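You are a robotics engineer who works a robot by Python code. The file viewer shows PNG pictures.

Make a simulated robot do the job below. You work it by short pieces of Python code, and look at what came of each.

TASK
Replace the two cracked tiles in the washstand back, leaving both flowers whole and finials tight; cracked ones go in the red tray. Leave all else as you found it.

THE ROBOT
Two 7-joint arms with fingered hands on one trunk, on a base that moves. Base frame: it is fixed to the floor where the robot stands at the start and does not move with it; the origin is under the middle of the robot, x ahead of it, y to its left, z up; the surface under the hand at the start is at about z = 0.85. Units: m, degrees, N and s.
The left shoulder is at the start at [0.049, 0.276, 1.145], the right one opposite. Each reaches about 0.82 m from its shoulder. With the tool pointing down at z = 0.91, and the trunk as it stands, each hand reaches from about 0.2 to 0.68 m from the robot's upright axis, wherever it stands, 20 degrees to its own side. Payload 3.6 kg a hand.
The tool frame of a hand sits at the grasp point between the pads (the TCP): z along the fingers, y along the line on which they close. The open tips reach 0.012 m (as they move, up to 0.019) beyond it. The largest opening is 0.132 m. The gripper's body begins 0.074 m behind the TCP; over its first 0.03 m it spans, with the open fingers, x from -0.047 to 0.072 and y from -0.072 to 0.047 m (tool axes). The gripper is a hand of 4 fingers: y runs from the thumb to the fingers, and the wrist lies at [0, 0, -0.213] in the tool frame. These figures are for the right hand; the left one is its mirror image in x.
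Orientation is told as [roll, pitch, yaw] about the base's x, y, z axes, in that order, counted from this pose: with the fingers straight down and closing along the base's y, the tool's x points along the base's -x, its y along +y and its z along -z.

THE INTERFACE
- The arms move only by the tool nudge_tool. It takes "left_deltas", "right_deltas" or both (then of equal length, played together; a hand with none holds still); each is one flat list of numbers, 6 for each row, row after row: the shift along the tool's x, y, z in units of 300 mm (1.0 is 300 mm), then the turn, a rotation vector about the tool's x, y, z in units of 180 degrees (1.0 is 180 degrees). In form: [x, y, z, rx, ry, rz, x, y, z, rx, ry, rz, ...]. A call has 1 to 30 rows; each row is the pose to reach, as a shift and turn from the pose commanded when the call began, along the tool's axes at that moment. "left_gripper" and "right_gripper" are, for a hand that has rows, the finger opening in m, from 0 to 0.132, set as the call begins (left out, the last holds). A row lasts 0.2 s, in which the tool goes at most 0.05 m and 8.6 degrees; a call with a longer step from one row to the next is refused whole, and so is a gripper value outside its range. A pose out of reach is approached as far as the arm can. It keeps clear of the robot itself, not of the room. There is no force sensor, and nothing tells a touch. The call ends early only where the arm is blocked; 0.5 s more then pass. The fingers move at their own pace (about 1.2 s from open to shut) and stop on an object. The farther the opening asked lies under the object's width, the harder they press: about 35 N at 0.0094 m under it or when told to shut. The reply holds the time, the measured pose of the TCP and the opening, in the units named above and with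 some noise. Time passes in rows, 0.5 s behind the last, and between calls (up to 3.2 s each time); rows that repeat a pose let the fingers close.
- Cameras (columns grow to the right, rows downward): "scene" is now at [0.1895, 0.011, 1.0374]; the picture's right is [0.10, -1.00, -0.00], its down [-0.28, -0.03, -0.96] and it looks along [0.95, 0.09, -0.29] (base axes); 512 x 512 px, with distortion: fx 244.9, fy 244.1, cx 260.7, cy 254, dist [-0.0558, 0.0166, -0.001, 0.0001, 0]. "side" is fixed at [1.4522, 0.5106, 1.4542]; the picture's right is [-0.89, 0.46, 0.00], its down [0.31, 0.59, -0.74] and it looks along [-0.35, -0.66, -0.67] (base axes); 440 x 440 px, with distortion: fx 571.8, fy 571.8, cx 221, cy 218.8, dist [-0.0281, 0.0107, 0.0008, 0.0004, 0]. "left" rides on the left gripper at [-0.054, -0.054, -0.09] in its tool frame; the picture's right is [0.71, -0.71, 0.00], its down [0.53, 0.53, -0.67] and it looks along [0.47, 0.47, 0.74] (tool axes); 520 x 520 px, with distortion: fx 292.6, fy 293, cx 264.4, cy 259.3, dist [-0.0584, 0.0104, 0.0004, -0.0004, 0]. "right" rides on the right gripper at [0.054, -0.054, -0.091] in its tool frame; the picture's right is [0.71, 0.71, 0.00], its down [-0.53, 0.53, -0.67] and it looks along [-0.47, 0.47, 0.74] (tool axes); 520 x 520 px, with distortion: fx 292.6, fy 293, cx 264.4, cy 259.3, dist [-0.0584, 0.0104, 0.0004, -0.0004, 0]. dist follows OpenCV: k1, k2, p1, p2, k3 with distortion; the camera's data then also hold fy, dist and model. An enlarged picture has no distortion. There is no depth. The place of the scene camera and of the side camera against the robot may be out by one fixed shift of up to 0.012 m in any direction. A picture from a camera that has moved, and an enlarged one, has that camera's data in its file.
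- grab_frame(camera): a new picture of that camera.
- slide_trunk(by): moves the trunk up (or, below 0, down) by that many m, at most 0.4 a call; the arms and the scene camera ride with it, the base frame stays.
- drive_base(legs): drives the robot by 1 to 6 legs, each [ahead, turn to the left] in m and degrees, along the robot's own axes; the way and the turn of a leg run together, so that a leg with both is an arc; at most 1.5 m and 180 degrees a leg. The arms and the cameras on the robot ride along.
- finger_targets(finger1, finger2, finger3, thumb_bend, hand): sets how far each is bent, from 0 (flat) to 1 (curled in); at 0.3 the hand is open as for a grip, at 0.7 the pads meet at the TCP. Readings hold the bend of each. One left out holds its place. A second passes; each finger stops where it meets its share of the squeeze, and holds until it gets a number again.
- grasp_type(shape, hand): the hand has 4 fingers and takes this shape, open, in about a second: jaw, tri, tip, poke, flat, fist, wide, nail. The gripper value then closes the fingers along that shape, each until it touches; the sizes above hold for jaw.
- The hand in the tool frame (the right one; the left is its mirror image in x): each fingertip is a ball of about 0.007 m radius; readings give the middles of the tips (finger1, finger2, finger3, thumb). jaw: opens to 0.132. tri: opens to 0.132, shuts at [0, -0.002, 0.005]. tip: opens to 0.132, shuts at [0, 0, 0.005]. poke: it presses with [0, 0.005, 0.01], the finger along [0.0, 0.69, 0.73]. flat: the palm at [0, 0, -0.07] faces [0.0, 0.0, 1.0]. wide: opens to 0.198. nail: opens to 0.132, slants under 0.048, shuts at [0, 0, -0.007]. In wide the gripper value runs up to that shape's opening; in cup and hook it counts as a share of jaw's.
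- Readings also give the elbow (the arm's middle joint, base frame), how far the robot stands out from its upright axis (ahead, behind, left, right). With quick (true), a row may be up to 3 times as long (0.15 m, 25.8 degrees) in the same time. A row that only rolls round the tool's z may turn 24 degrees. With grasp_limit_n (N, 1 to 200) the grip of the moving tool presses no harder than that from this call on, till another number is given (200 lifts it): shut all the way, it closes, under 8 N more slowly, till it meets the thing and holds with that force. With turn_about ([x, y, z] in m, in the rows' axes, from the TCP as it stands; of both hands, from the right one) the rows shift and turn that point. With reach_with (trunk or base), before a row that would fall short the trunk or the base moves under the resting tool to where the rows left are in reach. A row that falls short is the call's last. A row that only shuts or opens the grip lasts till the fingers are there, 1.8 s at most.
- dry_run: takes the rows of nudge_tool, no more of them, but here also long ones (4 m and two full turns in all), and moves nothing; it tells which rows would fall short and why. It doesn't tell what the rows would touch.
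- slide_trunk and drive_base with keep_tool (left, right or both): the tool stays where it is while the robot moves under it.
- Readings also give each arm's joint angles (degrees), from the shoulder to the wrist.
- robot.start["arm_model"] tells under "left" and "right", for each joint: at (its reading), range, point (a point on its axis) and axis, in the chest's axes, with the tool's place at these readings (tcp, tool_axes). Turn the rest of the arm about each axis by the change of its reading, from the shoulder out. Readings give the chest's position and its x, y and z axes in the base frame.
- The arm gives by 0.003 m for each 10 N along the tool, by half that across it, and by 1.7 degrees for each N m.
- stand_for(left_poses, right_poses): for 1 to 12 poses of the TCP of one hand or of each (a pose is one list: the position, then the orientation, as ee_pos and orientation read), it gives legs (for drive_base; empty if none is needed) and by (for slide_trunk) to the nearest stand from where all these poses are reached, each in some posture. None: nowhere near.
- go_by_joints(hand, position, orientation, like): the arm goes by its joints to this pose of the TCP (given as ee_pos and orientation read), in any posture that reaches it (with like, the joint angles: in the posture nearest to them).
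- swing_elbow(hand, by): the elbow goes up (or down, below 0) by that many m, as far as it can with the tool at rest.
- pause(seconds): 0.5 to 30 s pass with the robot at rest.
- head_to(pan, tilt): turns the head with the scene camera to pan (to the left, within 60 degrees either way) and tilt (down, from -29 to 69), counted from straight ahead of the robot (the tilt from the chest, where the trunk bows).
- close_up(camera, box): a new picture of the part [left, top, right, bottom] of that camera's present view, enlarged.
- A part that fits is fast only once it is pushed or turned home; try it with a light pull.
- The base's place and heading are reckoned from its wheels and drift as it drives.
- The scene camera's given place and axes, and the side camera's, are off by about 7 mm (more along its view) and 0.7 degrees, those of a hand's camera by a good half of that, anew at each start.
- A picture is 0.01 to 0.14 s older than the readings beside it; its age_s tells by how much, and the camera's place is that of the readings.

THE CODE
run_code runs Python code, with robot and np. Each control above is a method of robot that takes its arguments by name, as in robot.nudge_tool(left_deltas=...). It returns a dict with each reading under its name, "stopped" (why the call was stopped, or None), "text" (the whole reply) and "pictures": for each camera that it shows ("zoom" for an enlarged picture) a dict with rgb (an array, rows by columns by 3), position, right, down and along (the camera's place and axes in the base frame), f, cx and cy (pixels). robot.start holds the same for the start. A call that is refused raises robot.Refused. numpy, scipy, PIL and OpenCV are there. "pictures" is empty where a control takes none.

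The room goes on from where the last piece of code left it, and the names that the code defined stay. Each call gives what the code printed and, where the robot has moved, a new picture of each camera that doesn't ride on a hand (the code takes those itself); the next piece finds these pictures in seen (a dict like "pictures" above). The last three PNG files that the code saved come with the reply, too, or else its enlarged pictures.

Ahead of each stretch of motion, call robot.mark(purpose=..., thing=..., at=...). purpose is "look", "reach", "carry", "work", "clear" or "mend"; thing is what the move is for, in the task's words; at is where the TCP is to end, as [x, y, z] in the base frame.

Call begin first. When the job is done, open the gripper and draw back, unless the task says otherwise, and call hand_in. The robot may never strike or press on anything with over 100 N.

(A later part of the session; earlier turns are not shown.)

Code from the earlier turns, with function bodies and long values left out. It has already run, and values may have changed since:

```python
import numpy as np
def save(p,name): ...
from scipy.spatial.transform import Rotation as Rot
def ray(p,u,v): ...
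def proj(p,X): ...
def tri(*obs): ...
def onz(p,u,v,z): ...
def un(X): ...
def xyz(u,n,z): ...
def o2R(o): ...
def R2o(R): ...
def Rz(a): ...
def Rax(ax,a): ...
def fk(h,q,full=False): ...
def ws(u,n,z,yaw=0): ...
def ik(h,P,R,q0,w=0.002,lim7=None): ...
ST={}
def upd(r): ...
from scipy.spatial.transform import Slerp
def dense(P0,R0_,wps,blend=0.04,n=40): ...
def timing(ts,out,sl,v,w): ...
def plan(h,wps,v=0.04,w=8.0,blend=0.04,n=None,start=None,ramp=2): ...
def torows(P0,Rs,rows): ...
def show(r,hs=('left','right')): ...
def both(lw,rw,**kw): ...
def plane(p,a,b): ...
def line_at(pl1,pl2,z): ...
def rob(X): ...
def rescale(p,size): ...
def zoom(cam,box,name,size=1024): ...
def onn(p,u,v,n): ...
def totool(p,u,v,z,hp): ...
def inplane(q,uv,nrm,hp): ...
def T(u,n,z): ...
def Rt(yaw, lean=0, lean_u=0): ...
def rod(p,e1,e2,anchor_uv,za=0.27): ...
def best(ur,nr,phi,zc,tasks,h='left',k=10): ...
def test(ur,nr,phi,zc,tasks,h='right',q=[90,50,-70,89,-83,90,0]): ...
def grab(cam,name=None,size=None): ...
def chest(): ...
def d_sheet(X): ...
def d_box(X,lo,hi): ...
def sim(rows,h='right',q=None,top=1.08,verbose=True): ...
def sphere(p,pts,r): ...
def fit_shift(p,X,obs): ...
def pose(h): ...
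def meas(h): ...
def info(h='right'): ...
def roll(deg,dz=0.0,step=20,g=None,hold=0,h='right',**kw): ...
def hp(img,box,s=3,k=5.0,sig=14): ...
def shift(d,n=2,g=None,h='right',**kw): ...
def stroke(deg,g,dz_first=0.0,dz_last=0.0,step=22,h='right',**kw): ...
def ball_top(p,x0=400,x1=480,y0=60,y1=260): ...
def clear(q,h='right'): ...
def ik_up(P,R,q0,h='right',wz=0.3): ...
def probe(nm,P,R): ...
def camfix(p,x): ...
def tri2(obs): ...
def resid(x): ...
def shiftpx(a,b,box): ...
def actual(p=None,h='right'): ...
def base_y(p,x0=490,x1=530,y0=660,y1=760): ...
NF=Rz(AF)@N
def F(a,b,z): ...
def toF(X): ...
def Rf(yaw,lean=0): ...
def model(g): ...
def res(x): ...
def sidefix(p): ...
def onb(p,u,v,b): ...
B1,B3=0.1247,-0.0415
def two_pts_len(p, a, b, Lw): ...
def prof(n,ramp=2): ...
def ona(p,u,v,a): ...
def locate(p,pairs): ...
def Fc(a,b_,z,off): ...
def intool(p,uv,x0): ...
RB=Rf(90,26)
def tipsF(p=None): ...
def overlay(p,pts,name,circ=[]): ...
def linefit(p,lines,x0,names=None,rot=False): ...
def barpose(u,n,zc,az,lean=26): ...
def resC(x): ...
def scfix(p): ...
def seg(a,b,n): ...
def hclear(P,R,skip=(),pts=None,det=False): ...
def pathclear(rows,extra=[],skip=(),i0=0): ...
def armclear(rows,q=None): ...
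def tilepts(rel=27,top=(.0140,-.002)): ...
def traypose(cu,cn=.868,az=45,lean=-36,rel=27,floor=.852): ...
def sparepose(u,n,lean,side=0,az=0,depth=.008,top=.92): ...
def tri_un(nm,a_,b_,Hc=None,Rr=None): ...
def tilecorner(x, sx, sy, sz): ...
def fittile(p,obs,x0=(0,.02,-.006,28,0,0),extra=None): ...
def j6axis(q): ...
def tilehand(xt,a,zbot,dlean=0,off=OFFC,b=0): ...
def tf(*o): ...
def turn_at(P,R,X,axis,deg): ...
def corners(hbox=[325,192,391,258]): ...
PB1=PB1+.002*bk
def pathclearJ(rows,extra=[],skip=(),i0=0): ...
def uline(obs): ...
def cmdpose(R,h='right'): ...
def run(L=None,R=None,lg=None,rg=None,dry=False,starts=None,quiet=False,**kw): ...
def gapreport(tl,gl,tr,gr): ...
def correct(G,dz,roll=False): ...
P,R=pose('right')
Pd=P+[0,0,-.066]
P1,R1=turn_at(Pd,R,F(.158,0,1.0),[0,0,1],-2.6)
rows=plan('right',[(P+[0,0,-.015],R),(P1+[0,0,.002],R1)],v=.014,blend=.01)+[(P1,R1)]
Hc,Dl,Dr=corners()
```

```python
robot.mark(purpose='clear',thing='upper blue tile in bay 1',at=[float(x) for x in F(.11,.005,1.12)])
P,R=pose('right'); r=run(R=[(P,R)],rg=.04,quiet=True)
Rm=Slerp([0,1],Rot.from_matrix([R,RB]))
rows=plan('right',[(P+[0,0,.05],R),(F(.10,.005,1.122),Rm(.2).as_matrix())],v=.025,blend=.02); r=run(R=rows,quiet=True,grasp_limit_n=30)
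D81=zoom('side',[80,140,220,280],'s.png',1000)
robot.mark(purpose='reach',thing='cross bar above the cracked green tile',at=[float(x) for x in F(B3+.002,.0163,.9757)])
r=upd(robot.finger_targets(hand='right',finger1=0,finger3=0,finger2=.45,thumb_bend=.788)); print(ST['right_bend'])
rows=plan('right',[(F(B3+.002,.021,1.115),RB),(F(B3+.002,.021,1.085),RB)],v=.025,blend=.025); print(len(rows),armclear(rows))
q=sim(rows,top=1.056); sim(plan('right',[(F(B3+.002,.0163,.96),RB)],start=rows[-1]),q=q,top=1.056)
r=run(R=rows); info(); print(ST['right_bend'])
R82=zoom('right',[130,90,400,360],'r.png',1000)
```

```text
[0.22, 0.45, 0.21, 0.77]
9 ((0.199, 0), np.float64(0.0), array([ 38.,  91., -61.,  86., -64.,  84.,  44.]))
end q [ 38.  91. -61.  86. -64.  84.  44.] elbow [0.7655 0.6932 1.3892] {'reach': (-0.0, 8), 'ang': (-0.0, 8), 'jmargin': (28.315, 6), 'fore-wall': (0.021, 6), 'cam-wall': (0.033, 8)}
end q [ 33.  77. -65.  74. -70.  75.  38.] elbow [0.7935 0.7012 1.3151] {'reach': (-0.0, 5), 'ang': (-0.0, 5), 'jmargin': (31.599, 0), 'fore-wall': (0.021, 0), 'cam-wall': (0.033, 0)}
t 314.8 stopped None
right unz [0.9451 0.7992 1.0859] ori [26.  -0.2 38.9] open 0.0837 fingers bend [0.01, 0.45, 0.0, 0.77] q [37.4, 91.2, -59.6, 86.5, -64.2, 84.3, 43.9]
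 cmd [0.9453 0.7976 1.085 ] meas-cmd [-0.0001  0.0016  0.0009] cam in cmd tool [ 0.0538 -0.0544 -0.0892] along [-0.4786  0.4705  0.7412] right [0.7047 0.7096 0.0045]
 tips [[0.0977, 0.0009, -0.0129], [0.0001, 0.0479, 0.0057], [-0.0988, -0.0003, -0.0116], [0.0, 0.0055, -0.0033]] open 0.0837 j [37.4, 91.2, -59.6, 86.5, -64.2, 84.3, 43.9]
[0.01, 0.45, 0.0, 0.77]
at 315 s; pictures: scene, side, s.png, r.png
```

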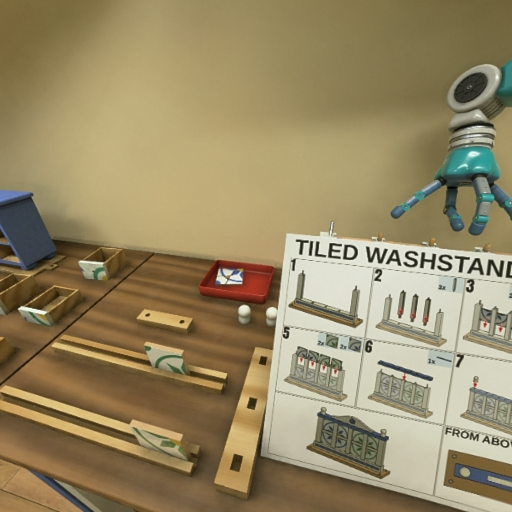

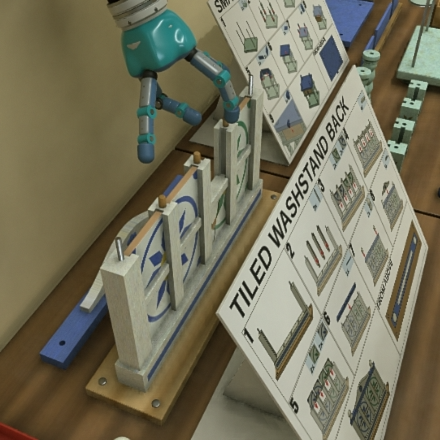

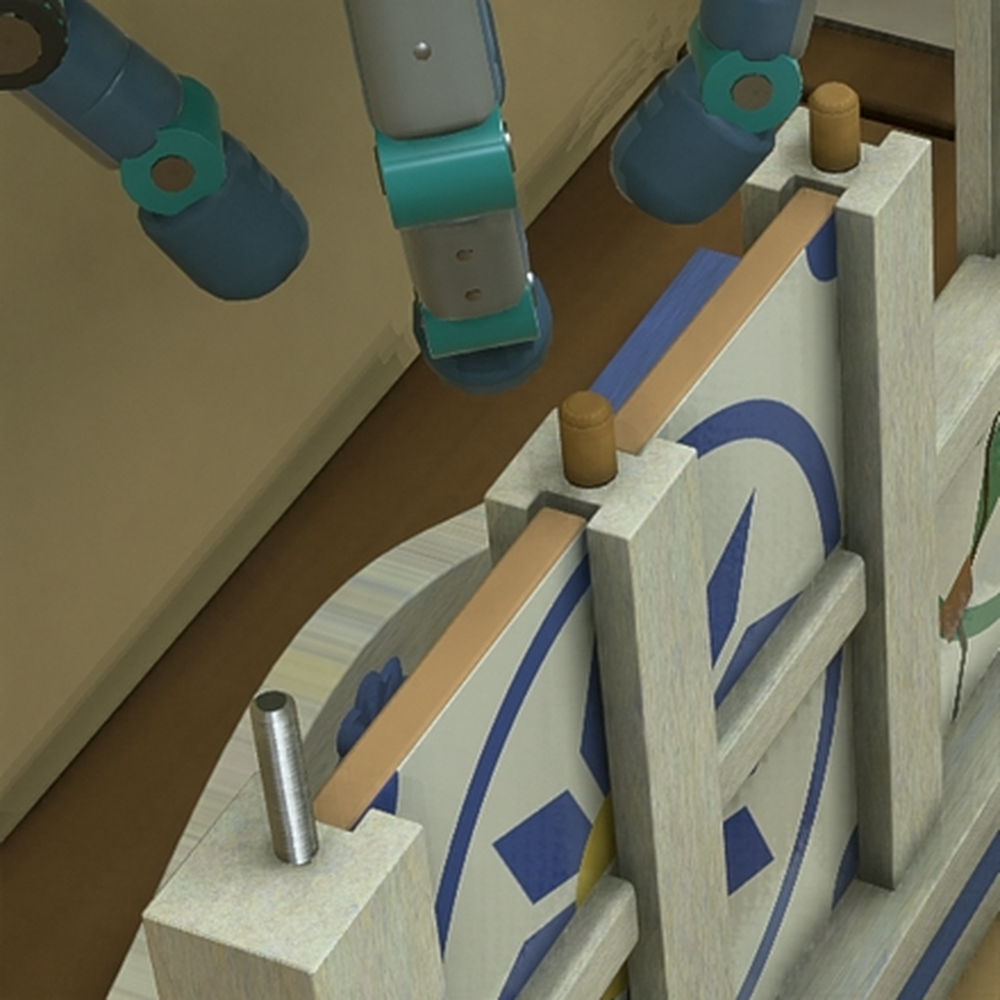

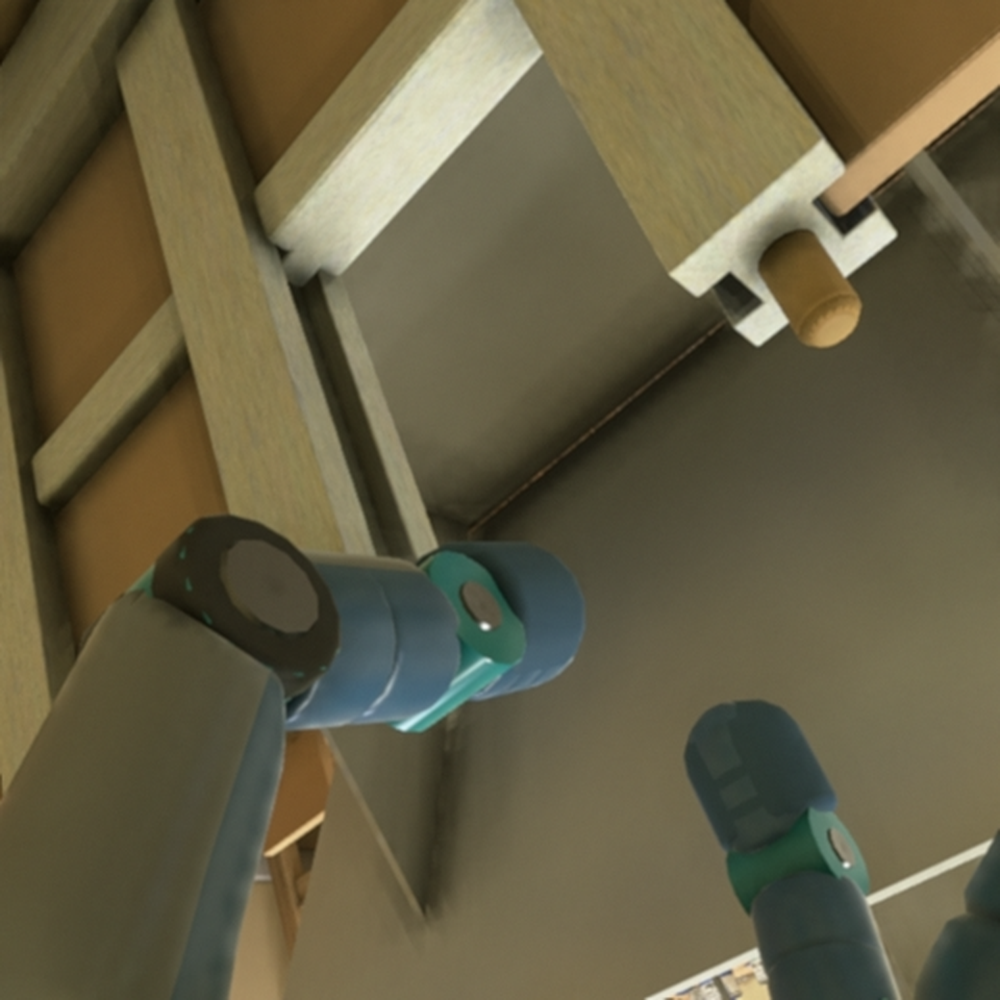

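```python
a3=B3+.002
rows=[(F(a3,b_,z_),RB) for b_,z_ in [(.021,1.078),(.021,1.06),(.021,1.036),(.021,1.012),(.0205,.994),(.0195,.982),(.0175,.9765),(.016,.9747)]]
r=run(R=rows,grasp_limit_n=14); info()
R83=zoom('right',[150,130,400,380],'r.png',1000); tipsF(R83)
D83=zoom('side',[130,100,290,260],'s.png',1000)
```

```text
t 316.6 stopped None
right unz [0.9433 0.7936 0.975 ] ori [26.  -0.2 38.9] open 0.0837 fingers bend [0.01, 0.45, 0.0, 0.77] q [32.0, 79.3, -63.1, 76.3, -69.6, 75.8, 39.4]
 cmd [0.9453 0.7926 0.9747] meas-cmd [-0.002   0.001   0.0003] cam in cmd tool [ 0.0549 -0.0548 -0.0907] along [-0.479   0.4701  0.7413] right [0.7043 0.7097 0.005 ]
 tips [[0.0977, 0.0009, -0.0129], [0.0001, 0.0479, 0.0057], [-0.0988, -0.0003, -0.0116], [0.0, 0.0055, -0.0033]] open 0.0837 j [32.0, 79.3, -63.1, 76.3, -69.6, 75.8, 39.4]
TCP [-0.0399  0.0169  0.9751] tips [[-0.1377, 0.0214, 0.9864], [-0.0399, -0.0287, 0.9909], [0.0588, 0.0225, 0.9861], [-0.0399, 0.0134, 0.9805]]
at 317 s; pictures: scene, side, r.png, s.png
```

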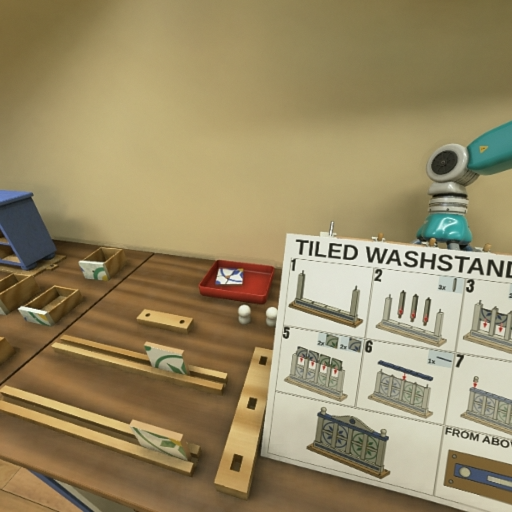

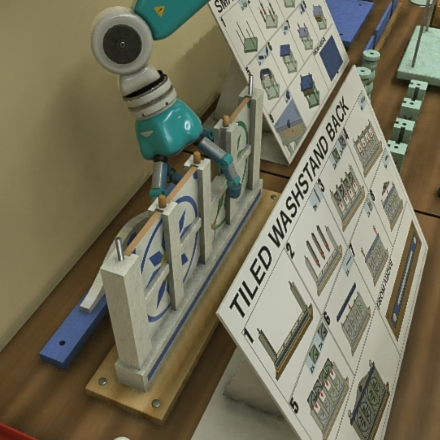

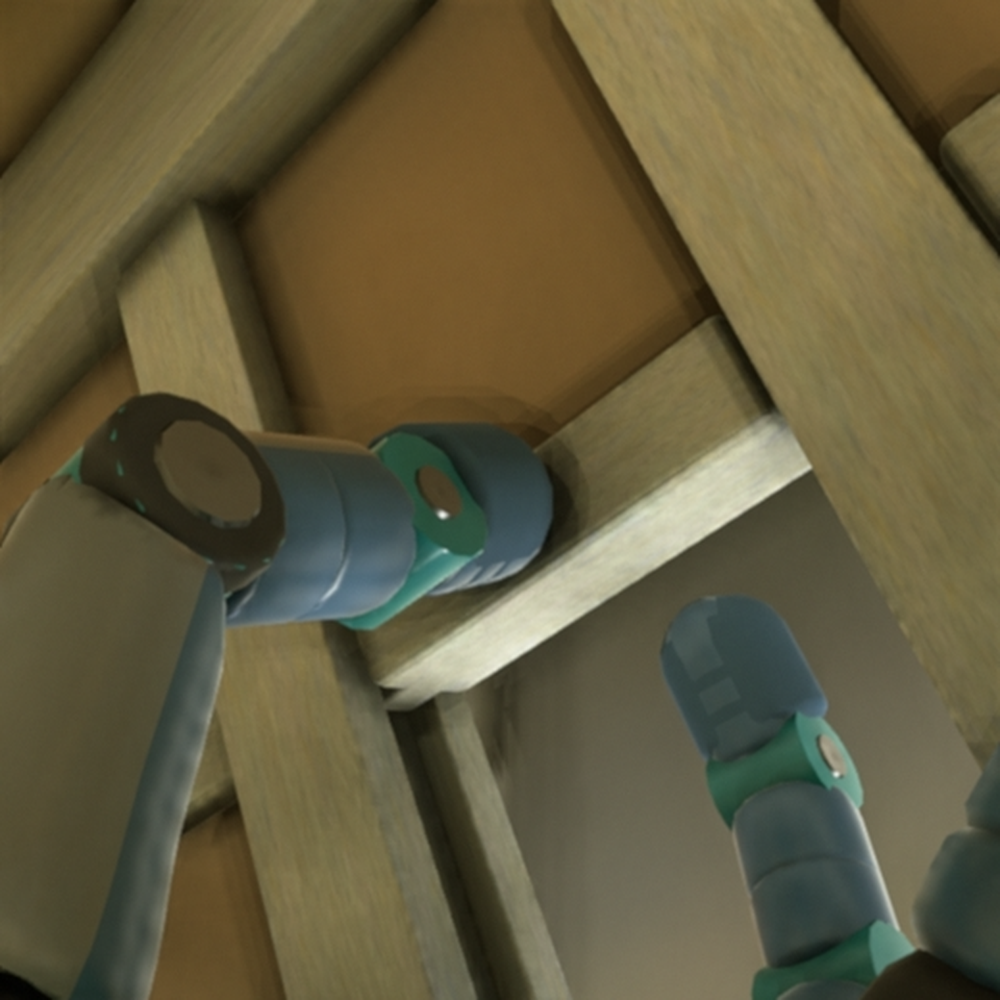

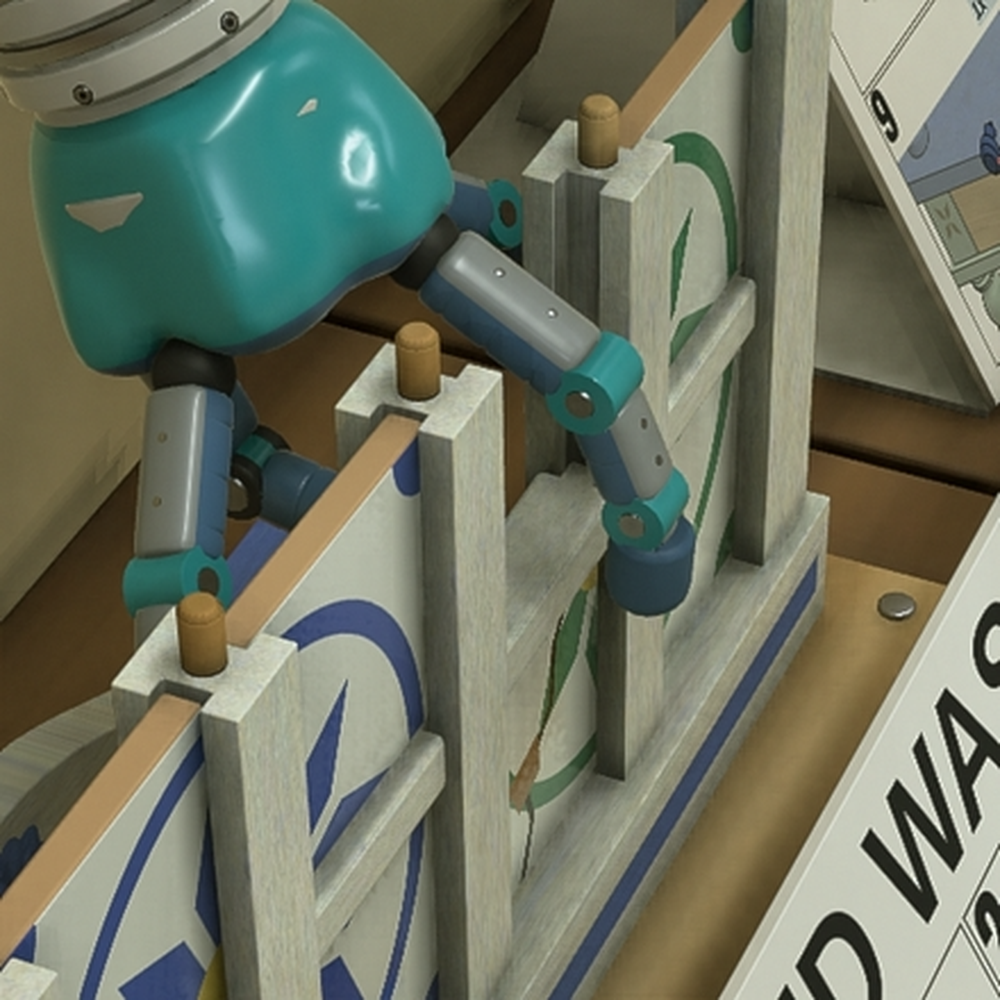

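```python
PBAR3=pose('right')[0].copy()
r=upd(robot.finger_targets(hand='right',finger2=0.7)); print(ST['right_bend'],np.round(ST['right_fingertips'][1],4))
if ST['right_fingertips'][1][1]>.034: r=upd(robot.pause(seconds=0.6)); print(ST['right_bend'],np.round(ST['right_fingertips'][1],4))
robot.mark(purpose='carry',thing='cross bar of the green bay, to rest on the wooden holder',at=[float(x) for x in PB1])
P,R=pose('right')
r=run(R=[(P+[0,0,dz],R) for dz in(0,0,.003,.011,.02)],quiet=True); info(); print(ST['right_bend'])
R84=zoom('right',[150,130,400,380],'r.png',1000)
```

```text
[0.01, 0.51, 0.0, 0.77] [0.0007 0.0362 0.009 ]
[0.01, 0.54, 0.0, 0.77] [0.     0.0301 0.0098]
 cmd [0.9453 0.7926 0.9947] meas-cmd [-0.0013  0.0006  0.0004] cam in cmd tool [ 0.0549 -0.0541 -0.0899] along [-0.4783  0.469   0.7425] right [0.7057 0.7085 0.0069]
 tips [[0.0977, 0.0009, -0.0129], [0.0001, 0.0278, 0.0093], [-0.0988, -0.0003, -0.0116], [0.0003, 0.0005, 0.0021]] open 0.0838 j [32.5, 82.0, -62.4, 79.4, -68.9, 76.8, 40.8]
[0.01, 0.55, 0.0, 0.72]
at 320 s; pictures: scene, side, r.png
```

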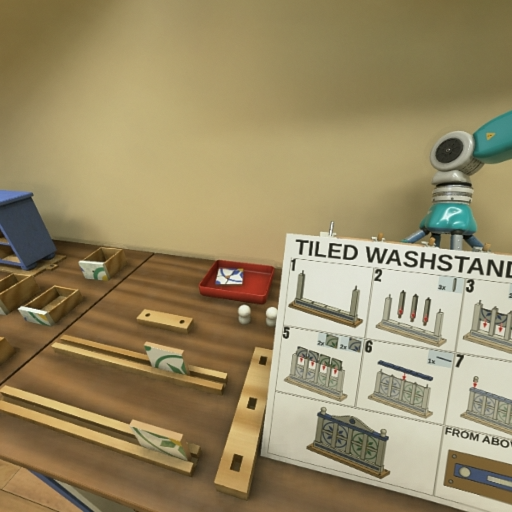

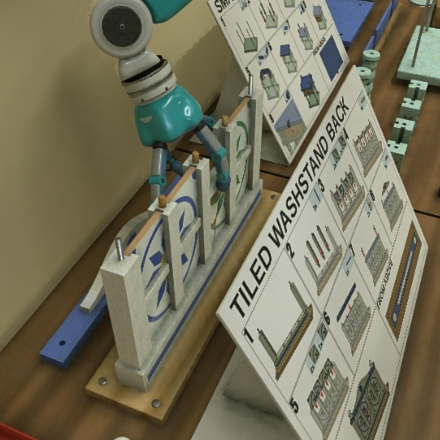

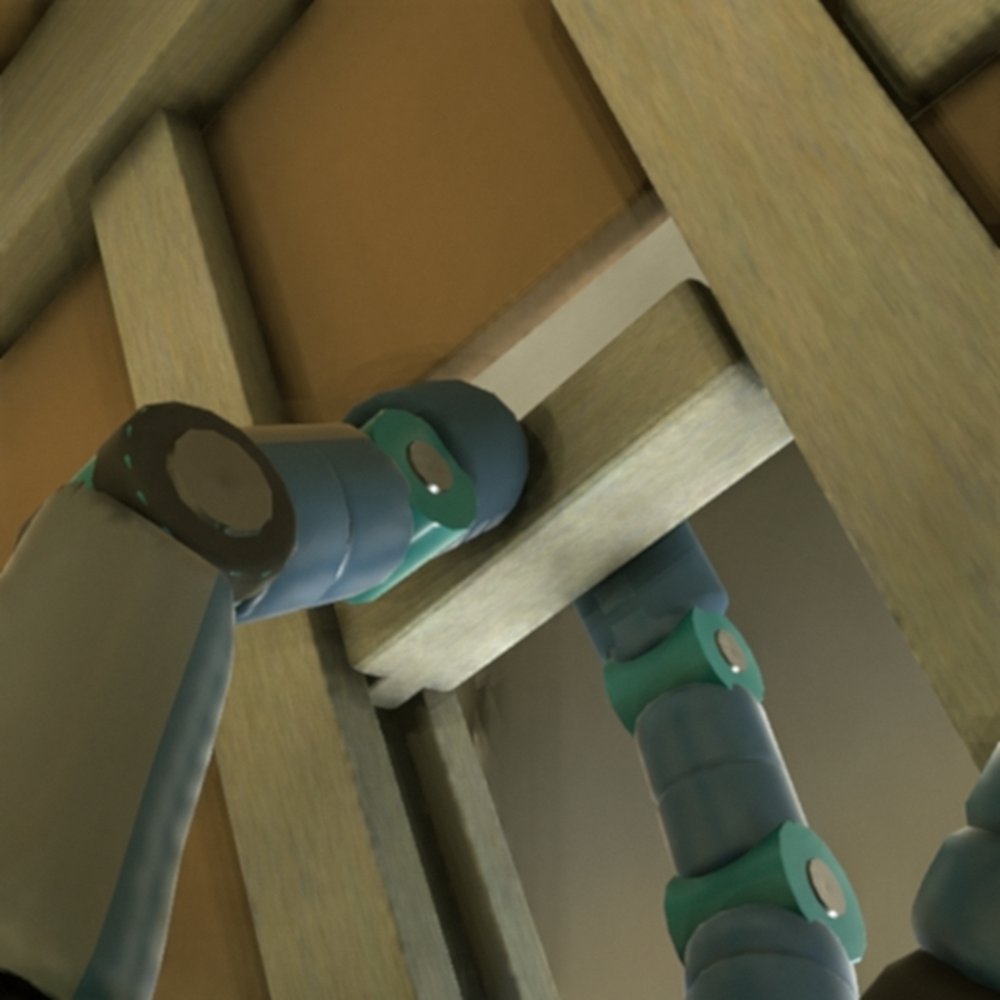

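```python
r=shift([0,0,.045],6); info(); print(ST['right_bend'])
R85=zoom('right',[150,130,400,380],'r.png',1000)
D85=zoom('side',[160,90,270,200],'s.png',1000)
```

```text
cmd [0.9453 0.7926 1.0397] meas-cmd [-0.0011 -0.0001  0.0012] cam in cmd tool [ 0.055  -0.0532 -0.0905] along [-0.4779  0.4686  0.743 ] right [0.7053 0.7089 0.0067]
 tips [[0.0977, 0.0009, -0.0129], [0.0001, 0.0278, 0.0093], [-0.0988, -0.0003, -0.0116], [0.0003, 0.0005, 0.0021]] open 0.0838 j [34.1, 87.3, -60.6, 84.7, -66.7, 79.9, 43.1]
[0.01, 0.56, 0.0, 0.72]
at 322 s; pictures: scene, side, r.png, s.png
```

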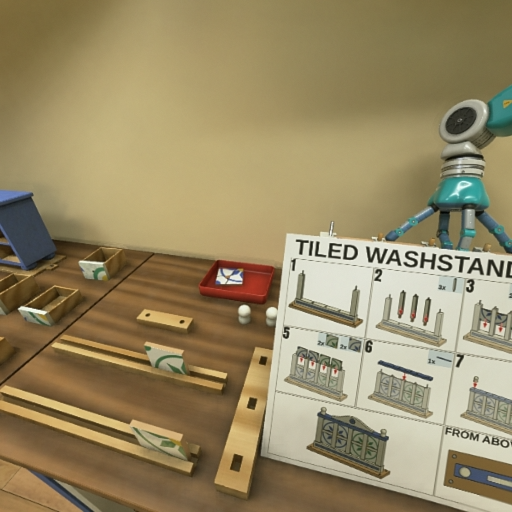

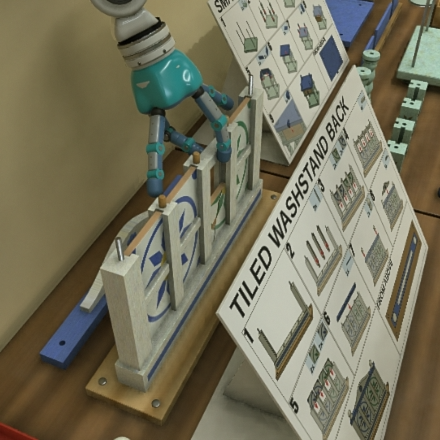

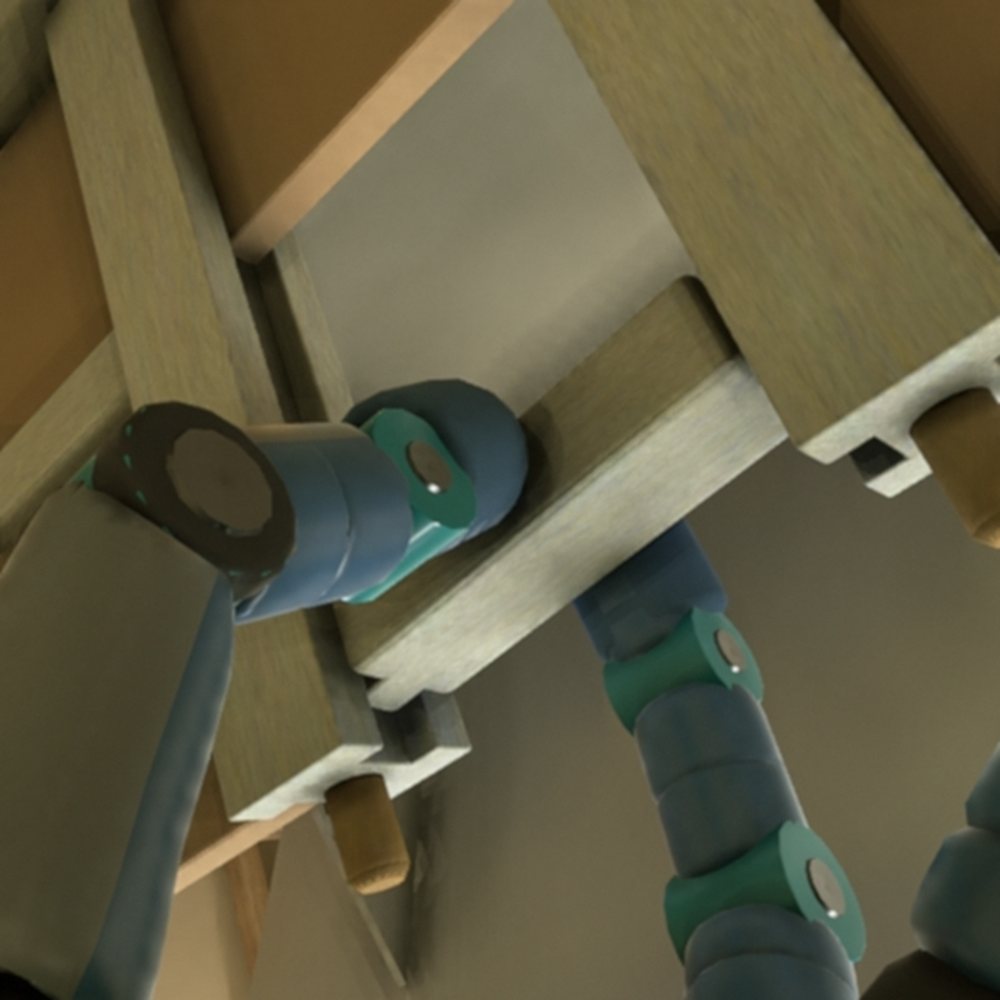

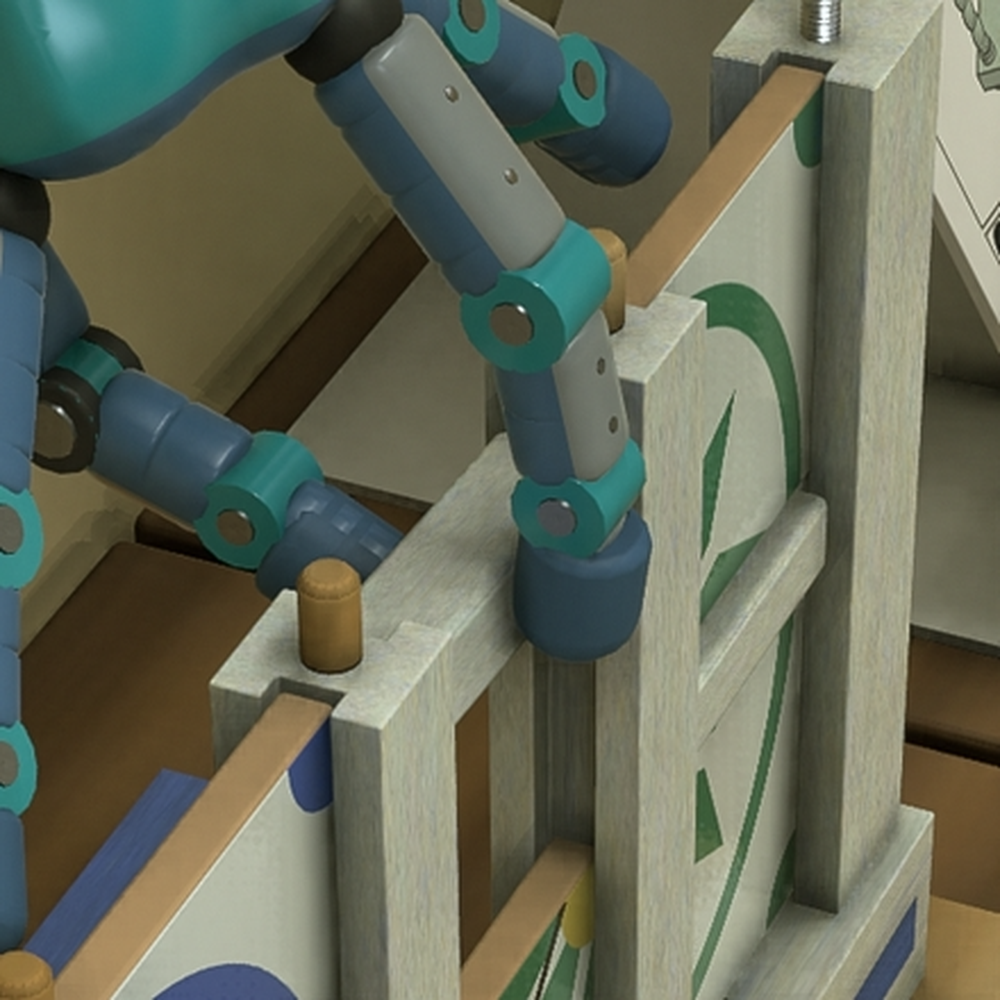

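```python
import inspect
info(); tipsF()
A0=zoom('right',[130,90,400,360],'a.png',900)
D0=zoom('side',[150,70,290,210],'b.png',900)
print(ST.get('right_elbow'), [k for k in ST])
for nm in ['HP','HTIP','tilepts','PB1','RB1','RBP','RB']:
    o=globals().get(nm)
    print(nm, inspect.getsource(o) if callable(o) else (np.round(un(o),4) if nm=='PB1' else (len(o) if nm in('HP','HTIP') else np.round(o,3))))
```

```text
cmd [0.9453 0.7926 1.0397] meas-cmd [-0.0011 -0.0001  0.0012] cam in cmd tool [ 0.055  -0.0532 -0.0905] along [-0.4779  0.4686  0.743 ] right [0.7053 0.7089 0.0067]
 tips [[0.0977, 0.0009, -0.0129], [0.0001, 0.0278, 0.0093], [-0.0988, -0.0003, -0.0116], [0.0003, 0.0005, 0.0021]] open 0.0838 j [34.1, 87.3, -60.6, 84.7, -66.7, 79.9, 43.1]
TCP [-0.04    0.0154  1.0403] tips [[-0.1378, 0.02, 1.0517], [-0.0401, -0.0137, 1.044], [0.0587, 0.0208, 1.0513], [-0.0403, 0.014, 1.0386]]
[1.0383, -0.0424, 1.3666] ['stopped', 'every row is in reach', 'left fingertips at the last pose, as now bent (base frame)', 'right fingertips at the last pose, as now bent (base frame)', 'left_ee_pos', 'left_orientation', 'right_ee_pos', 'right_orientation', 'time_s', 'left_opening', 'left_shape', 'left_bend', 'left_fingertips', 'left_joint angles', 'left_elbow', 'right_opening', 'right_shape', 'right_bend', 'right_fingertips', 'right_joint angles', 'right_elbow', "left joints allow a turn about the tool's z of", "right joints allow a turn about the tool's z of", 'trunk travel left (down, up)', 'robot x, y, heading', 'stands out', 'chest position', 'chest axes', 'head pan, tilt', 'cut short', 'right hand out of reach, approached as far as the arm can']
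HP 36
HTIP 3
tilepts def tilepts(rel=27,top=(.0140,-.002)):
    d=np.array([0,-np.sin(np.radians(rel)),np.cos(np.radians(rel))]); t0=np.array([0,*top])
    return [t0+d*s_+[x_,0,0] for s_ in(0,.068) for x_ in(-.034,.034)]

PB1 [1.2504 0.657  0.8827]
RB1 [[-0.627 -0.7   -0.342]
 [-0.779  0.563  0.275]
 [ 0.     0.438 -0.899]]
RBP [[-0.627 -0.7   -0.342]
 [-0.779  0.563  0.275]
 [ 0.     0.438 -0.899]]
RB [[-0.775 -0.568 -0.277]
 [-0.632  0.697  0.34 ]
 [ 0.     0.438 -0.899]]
at 322 s; pictures: a.png, b.png
```

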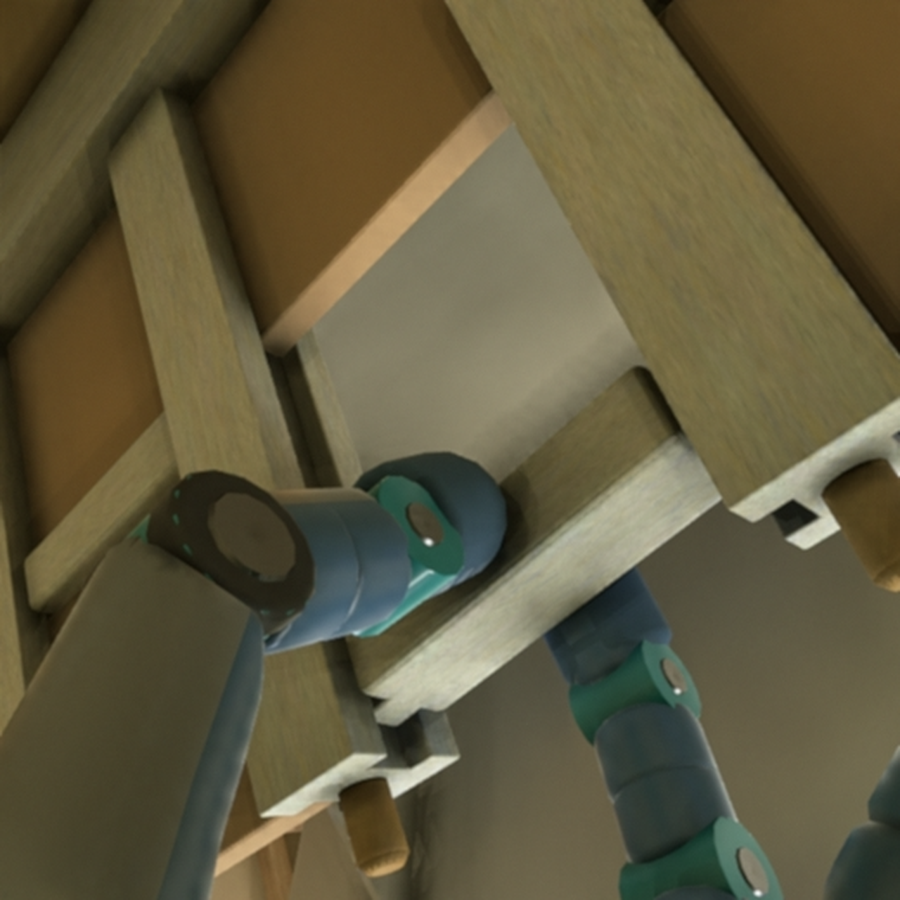

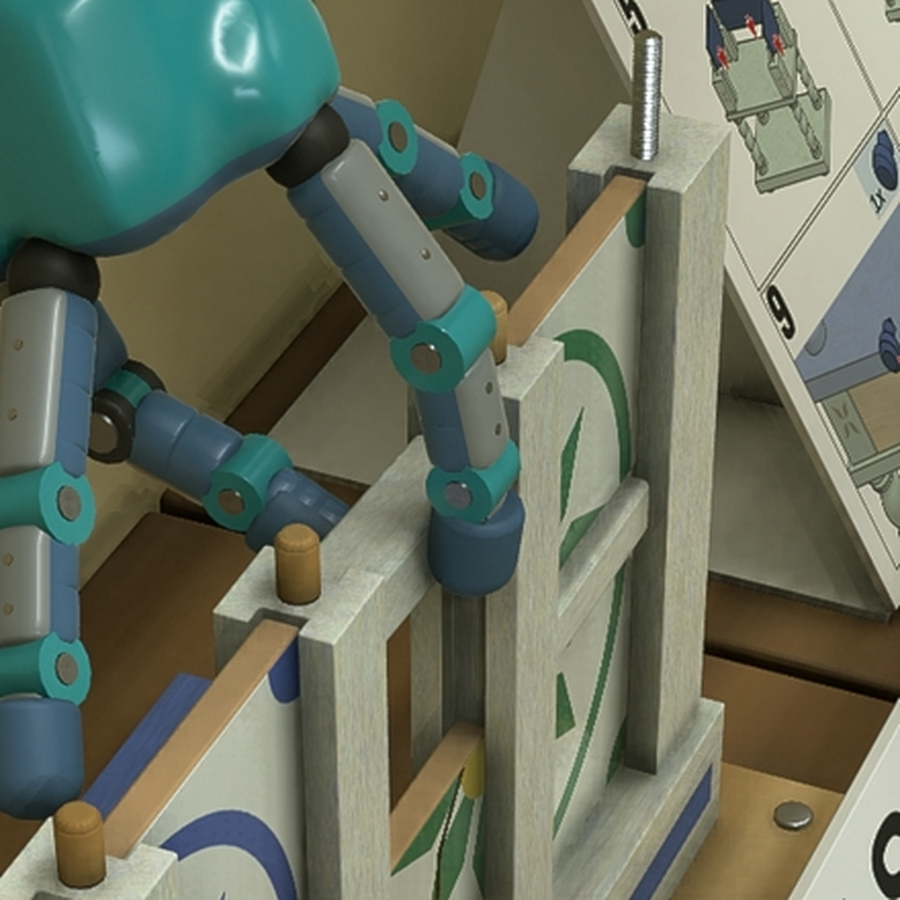

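```python
P,R=pose('right')
back=Rz(12)@NF
C1=PB1-back*.0163+[0,0,.0018]; print('bar1 centre',un(C1))
cin=np.array([0,.01415,.0057])
RBP3=Rz(12)@Rf(90,16)
PB3=C1-RBP3@cin; print(un(PB3))
wps=[(P+[0,0,.09],R),(T(1.10,.785,1.135),R),(T(1.30,.76,1.115),RBP3),(T(1.285,.69,.95),RBP3),(PB3+[0,0,.035],RBP3),(PB3+[0,0,.014],RBP3)]
rows=plan('right',wps,v=.035,blend=.03)
print(len(rows)); 
barpts=[(cin+[x,0,0],.010) for x in (-.03,0,.03)]
print(pathclear(rows,extra=barpts,i0=3)); print(armclear(rows)); sim(rows); run(R=rows,dry=True)
for Pp,Rr in rows[:8]: print(toF(Pp).round(4))
```

```text
bar1 centre [1.2472 0.641  0.8845]
[1.2502 0.6559 0.8861]
22
{'wall': (0.023, 3), 'frame': (0.018, 20), 'munt': (0.01, 21), 'sheet': (np.float64(0.03), 20)}
((0.013, 21), np.float64(0.0), array([ 50.,  37., -73.,  72., -97.,  71.,  73.]))
end q [ 50.  37. -73.  72. -97.  71.  73.] elbow [0.9999 0.6889 1.2255] {'reach': (-0.0, 21), 'ang': (-0.0, 21), 'jmargin': (20.197, 9), 'fore-sheet': (0.009, 21), 'fore-wall': (0.026, 0), 'hand-sheet': (0.038, 20), 'cam-wall': (0.038, 2), 'cam-frame': (0.021, 21)}
22 rows: every row is in reach
[-0.0395  0.016   1.051 ]
[-0.0395  0.016   1.0736]
[-0.0389  0.016   1.1075]
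[-0.0169  0.0147  1.1299]
[0.0169 0.0126 1.1316]
[0.0507 0.0106 1.1328]
[0.0845 0.0086 1.134 ]
[0.1183 0.0059 1.1339]
at 322 s; pictures: scene, side
```

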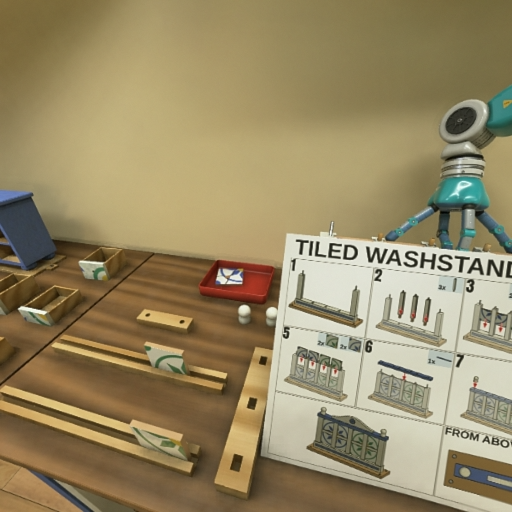

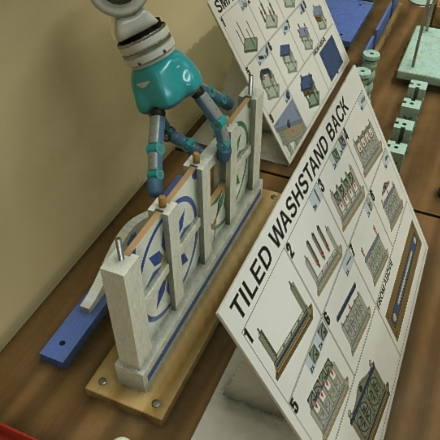

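```python
for az in (12,20,28):
  for lean in (16,20,26):
    Rp=Rz(az)@Rf(90,lean); Pp=C1-Rp@cin
    wps=[(P+[0,0,.09],R),(T(1.10,.785,1.135),R),(T(1.30,.76,1.115),Rp),(T(1.285,.69,.95),Rp),(Pp+[0,0,.035],Rp),(Pp,Rp)]
    rows=plan('right',wps,v=.035,blend=.03)
    print(az,lean,armclear(rows),pathclear(rows,extra=barpts,i0=3,skip=('munt',)))
```

```text
12 16 ((0.008, 21), np.float64(0.0), array([ 49.,  36., -73.,  69., -98.,  70.,  72.])) {'wall': (0.023, 3), 'frame': (0.018, 20)}
12 20 ((0.013, 21), np.float64(0.0), array([ 49.,  34., -72.,  64., -93.,  72.,  67.])) {'wall': (0.023, 3), 'frame': (0.019, 20), 'finR': (0.029, 21)}
12 26 ((0.015, 21), np.float64(0.0), array([ 50.,  31., -71.,  55., -87.,  76.,  59.])) {'wall': (0.023, 3), 'frame': (0.02, 20), 'finR': (0.023, 21)}
20 16 ((0.006, 21), np.float64(0.0), array([ 50.,  34., -74.,  67., -98.,  72.,  64.])) {'wall': (0.023, 3), 'frame': (0.024, 15)}
20 20 ((0.01, 21), np.float64(0.0), array([ 51.,  32., -73.,  62., -94.,  74.,  59.])) {'wall': (0.023, 3), 'frame': (0.024, 15)}
20 26 ((0.011, 21), np.float64(0.0), array([ 52.,  28., -72.,  52., -88.,  78.,  51.])) {'wall': (0.023, 3), 'frame': (0.024, 15), 'brack': (0.03, 21), 'finL': (0.026, 21), 'finR': (0.027, 21)}
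28 16 ((0.002, 21), np.float64(0.0), array([ 52.,  32., -75.,  66., -98.,  74.,  57.])) {'wall': (0.023, 3), 'frame': (0.027, 16), 'up3': (0.022, 20), 'brack': (0.024, 21), 'plate': (0.028, 21)}
28 20 ((0.006, 21), np.float64(0.0), array([ 52.,  30., -74.,  60., -94.,  76.,  52.])) {'wall': (0.023, 3), 'frame': (0.027, 16), 'up3': (0.022, 20), 'brack': (0.023, 21), 'plate': (0.027, 21)}
28 26 ((0.006, 21), np.float64(0.0), array([ 53.,  26., -74.,  49., -89.,  81.,  44.])) {'wall': (0.023, 3), 'frame': (0.028, 16), 'up3': (0.022, 20), 'brack': (0.022, 21), 'finL': (0.025, 21), 'finR': (0.029, 21), 'plate': (0.024, 21)}
at 322 s; pictures: none, as the robot has not moved
```

```python
Rp=Rz(12)@Rf(90,20); probe('park',C1-Rp@cin,Rp)
probe('over',T(1.30,.76,1.115),Rp)
probe('bay3',P+[0,0,.09],R)
probe('tray',*traypose(1.335))
probe('spare',*sparepose(1.340,.475,14))
probe('spare side',*sparepose(1.340,.475,14,side=-8))
probe('spare side',*sparepose(1.340,.475,14,side=8))
```

```text
park           nat [ 55.  35. -84.  64. -84.  66.  66.] 0.0 0.02 [1.02 0.69 1.24] | up [  82.   23. -144.   64.  -15.   40.   39.] 0.0 0.023 [1.13 0.67 1.33]
over           nat [ 77.  41. -77.  55. -72.  91.  59.] 0.0 0.182 [1.05 0.72 1.36] | up [ 102.   32. -144.   54.  -11.   71.   37.] 0.0 0.225 [1.11 0.68 1.46]
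bay3           nat [ 63.  97. -86.  91. -57.  83.  43.] 0.0 0.242 [0.77 0.69 1.44] | up [ 107.   91. -144.   89.  -44.   71.   33.] 0.0 0.257 [0.81 0.7  1.49]
tray           nat [  54.   36.  -86.   55. -139.   29.   63.] 0.0 0.037 [1.02 0.69 1.24] | up [  77.   25. -144.   55. -156.   11.  134.] 0.0 0.045 [1.1  0.68 1.31]
spare          nat [  61.   20.  -89.   78. -100.   61.  114.] 0.0 0.033 [1.1  0.65 1.24] | up [  96.    1. -144.   77.  -15.   21.   77.] 0.0 0.108 [1.21 0.57 1.37]
spare side     nat [ 63.  15. -89.  69. -93.  68. 110.] 0.0 0.041 [1.12 0.63 1.24] | up [  94.   -2. -144.   68.  -16.   35.   80.] 0.0 0.121 [1.22 0.56 1.36]
spare side     nat [  59.   24.  -89.   85. -108.   54.  117.] 0.0 0.025 [1.08 0.66 1.23] | up [  97.    4. -144.   84.  -11.    9.   70.] 0.0 0.091 [1.21 0.58 1.38]
at 322 s; pictures: none, as the robot has not moved
```

```python
C3=T(1.249,.643,.8846)
RBP3=Rz(12)@Rf(90,22); PB3=C3-RBP3@cin
wps=[(P+[0,0,.09],R),(T(1.10,.785,1.135),R),(T(1.30,.76,1.115),RBP3),(T(1.285,.69,.95),RBP3),(PB3+[0,0,.035],RBP3),(PB3+[0,0,.013],RBP3)]
first=[(P+[0,0,z],R) for z in (.004,.012,.024)]
rows=first+plan('right',wps,v=.033,blend=.03,start=first[-1])
print(len(rows),armclear(rows),pathclear(rows,extra=barpts,i0=6))
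robot.mark(purpose='carry',thing='cross bar of the green bay',at=[float(x) for x in PB3])
run(R=rows,quiet=True)
info(); tipsF(); print(clear(ST['right_joint angles']))
A1=zoom('right',[130,90,400,360],'a.png',900)
H1=zoom('scene',[215,290,335,410],'b.png',900)
```

```text
25 ((0.021, 24), np.float64(0.0), array([ 50.,  34., -71.,  64., -91.,  74.,  65.])) {'wall': (0.024, 6), 'frame': (0.021, 23), 'munt': (0.009, 24)}
 cmd [1.252  0.658  0.8976] meas-cmd [ 0.0007 -0.      0.    ] cam in cmd tool [ 0.0546 -0.053  -0.0892] along [-0.4753  0.4701  0.7438] right [0.7045 0.7096 0.0016]
 tips [[0.0977, 0.0009, -0.0129], [0.0001, 0.0278, 0.0093], [-0.0988, -0.0003, -0.0116], [0.0003, 0.0005, 0.0021]] open 0.0838 j [51.6, 35.5, -73.6, 65.0, -89.0, 73.1, 66.2]
TCP [ 0.2649 -0.1231  0.897 ] tips [[0.1702, -0.099, 0.9091], [0.2588, -0.1518, 0.8988], [0.3625, -0.1391, 0.9079], [0.2644, -0.1243, 0.8953]]
(np.float64(0.024), array([1.01, 0.69, 1.23]))
at 327 s; pictures: scene, side, a.png, b.png
```

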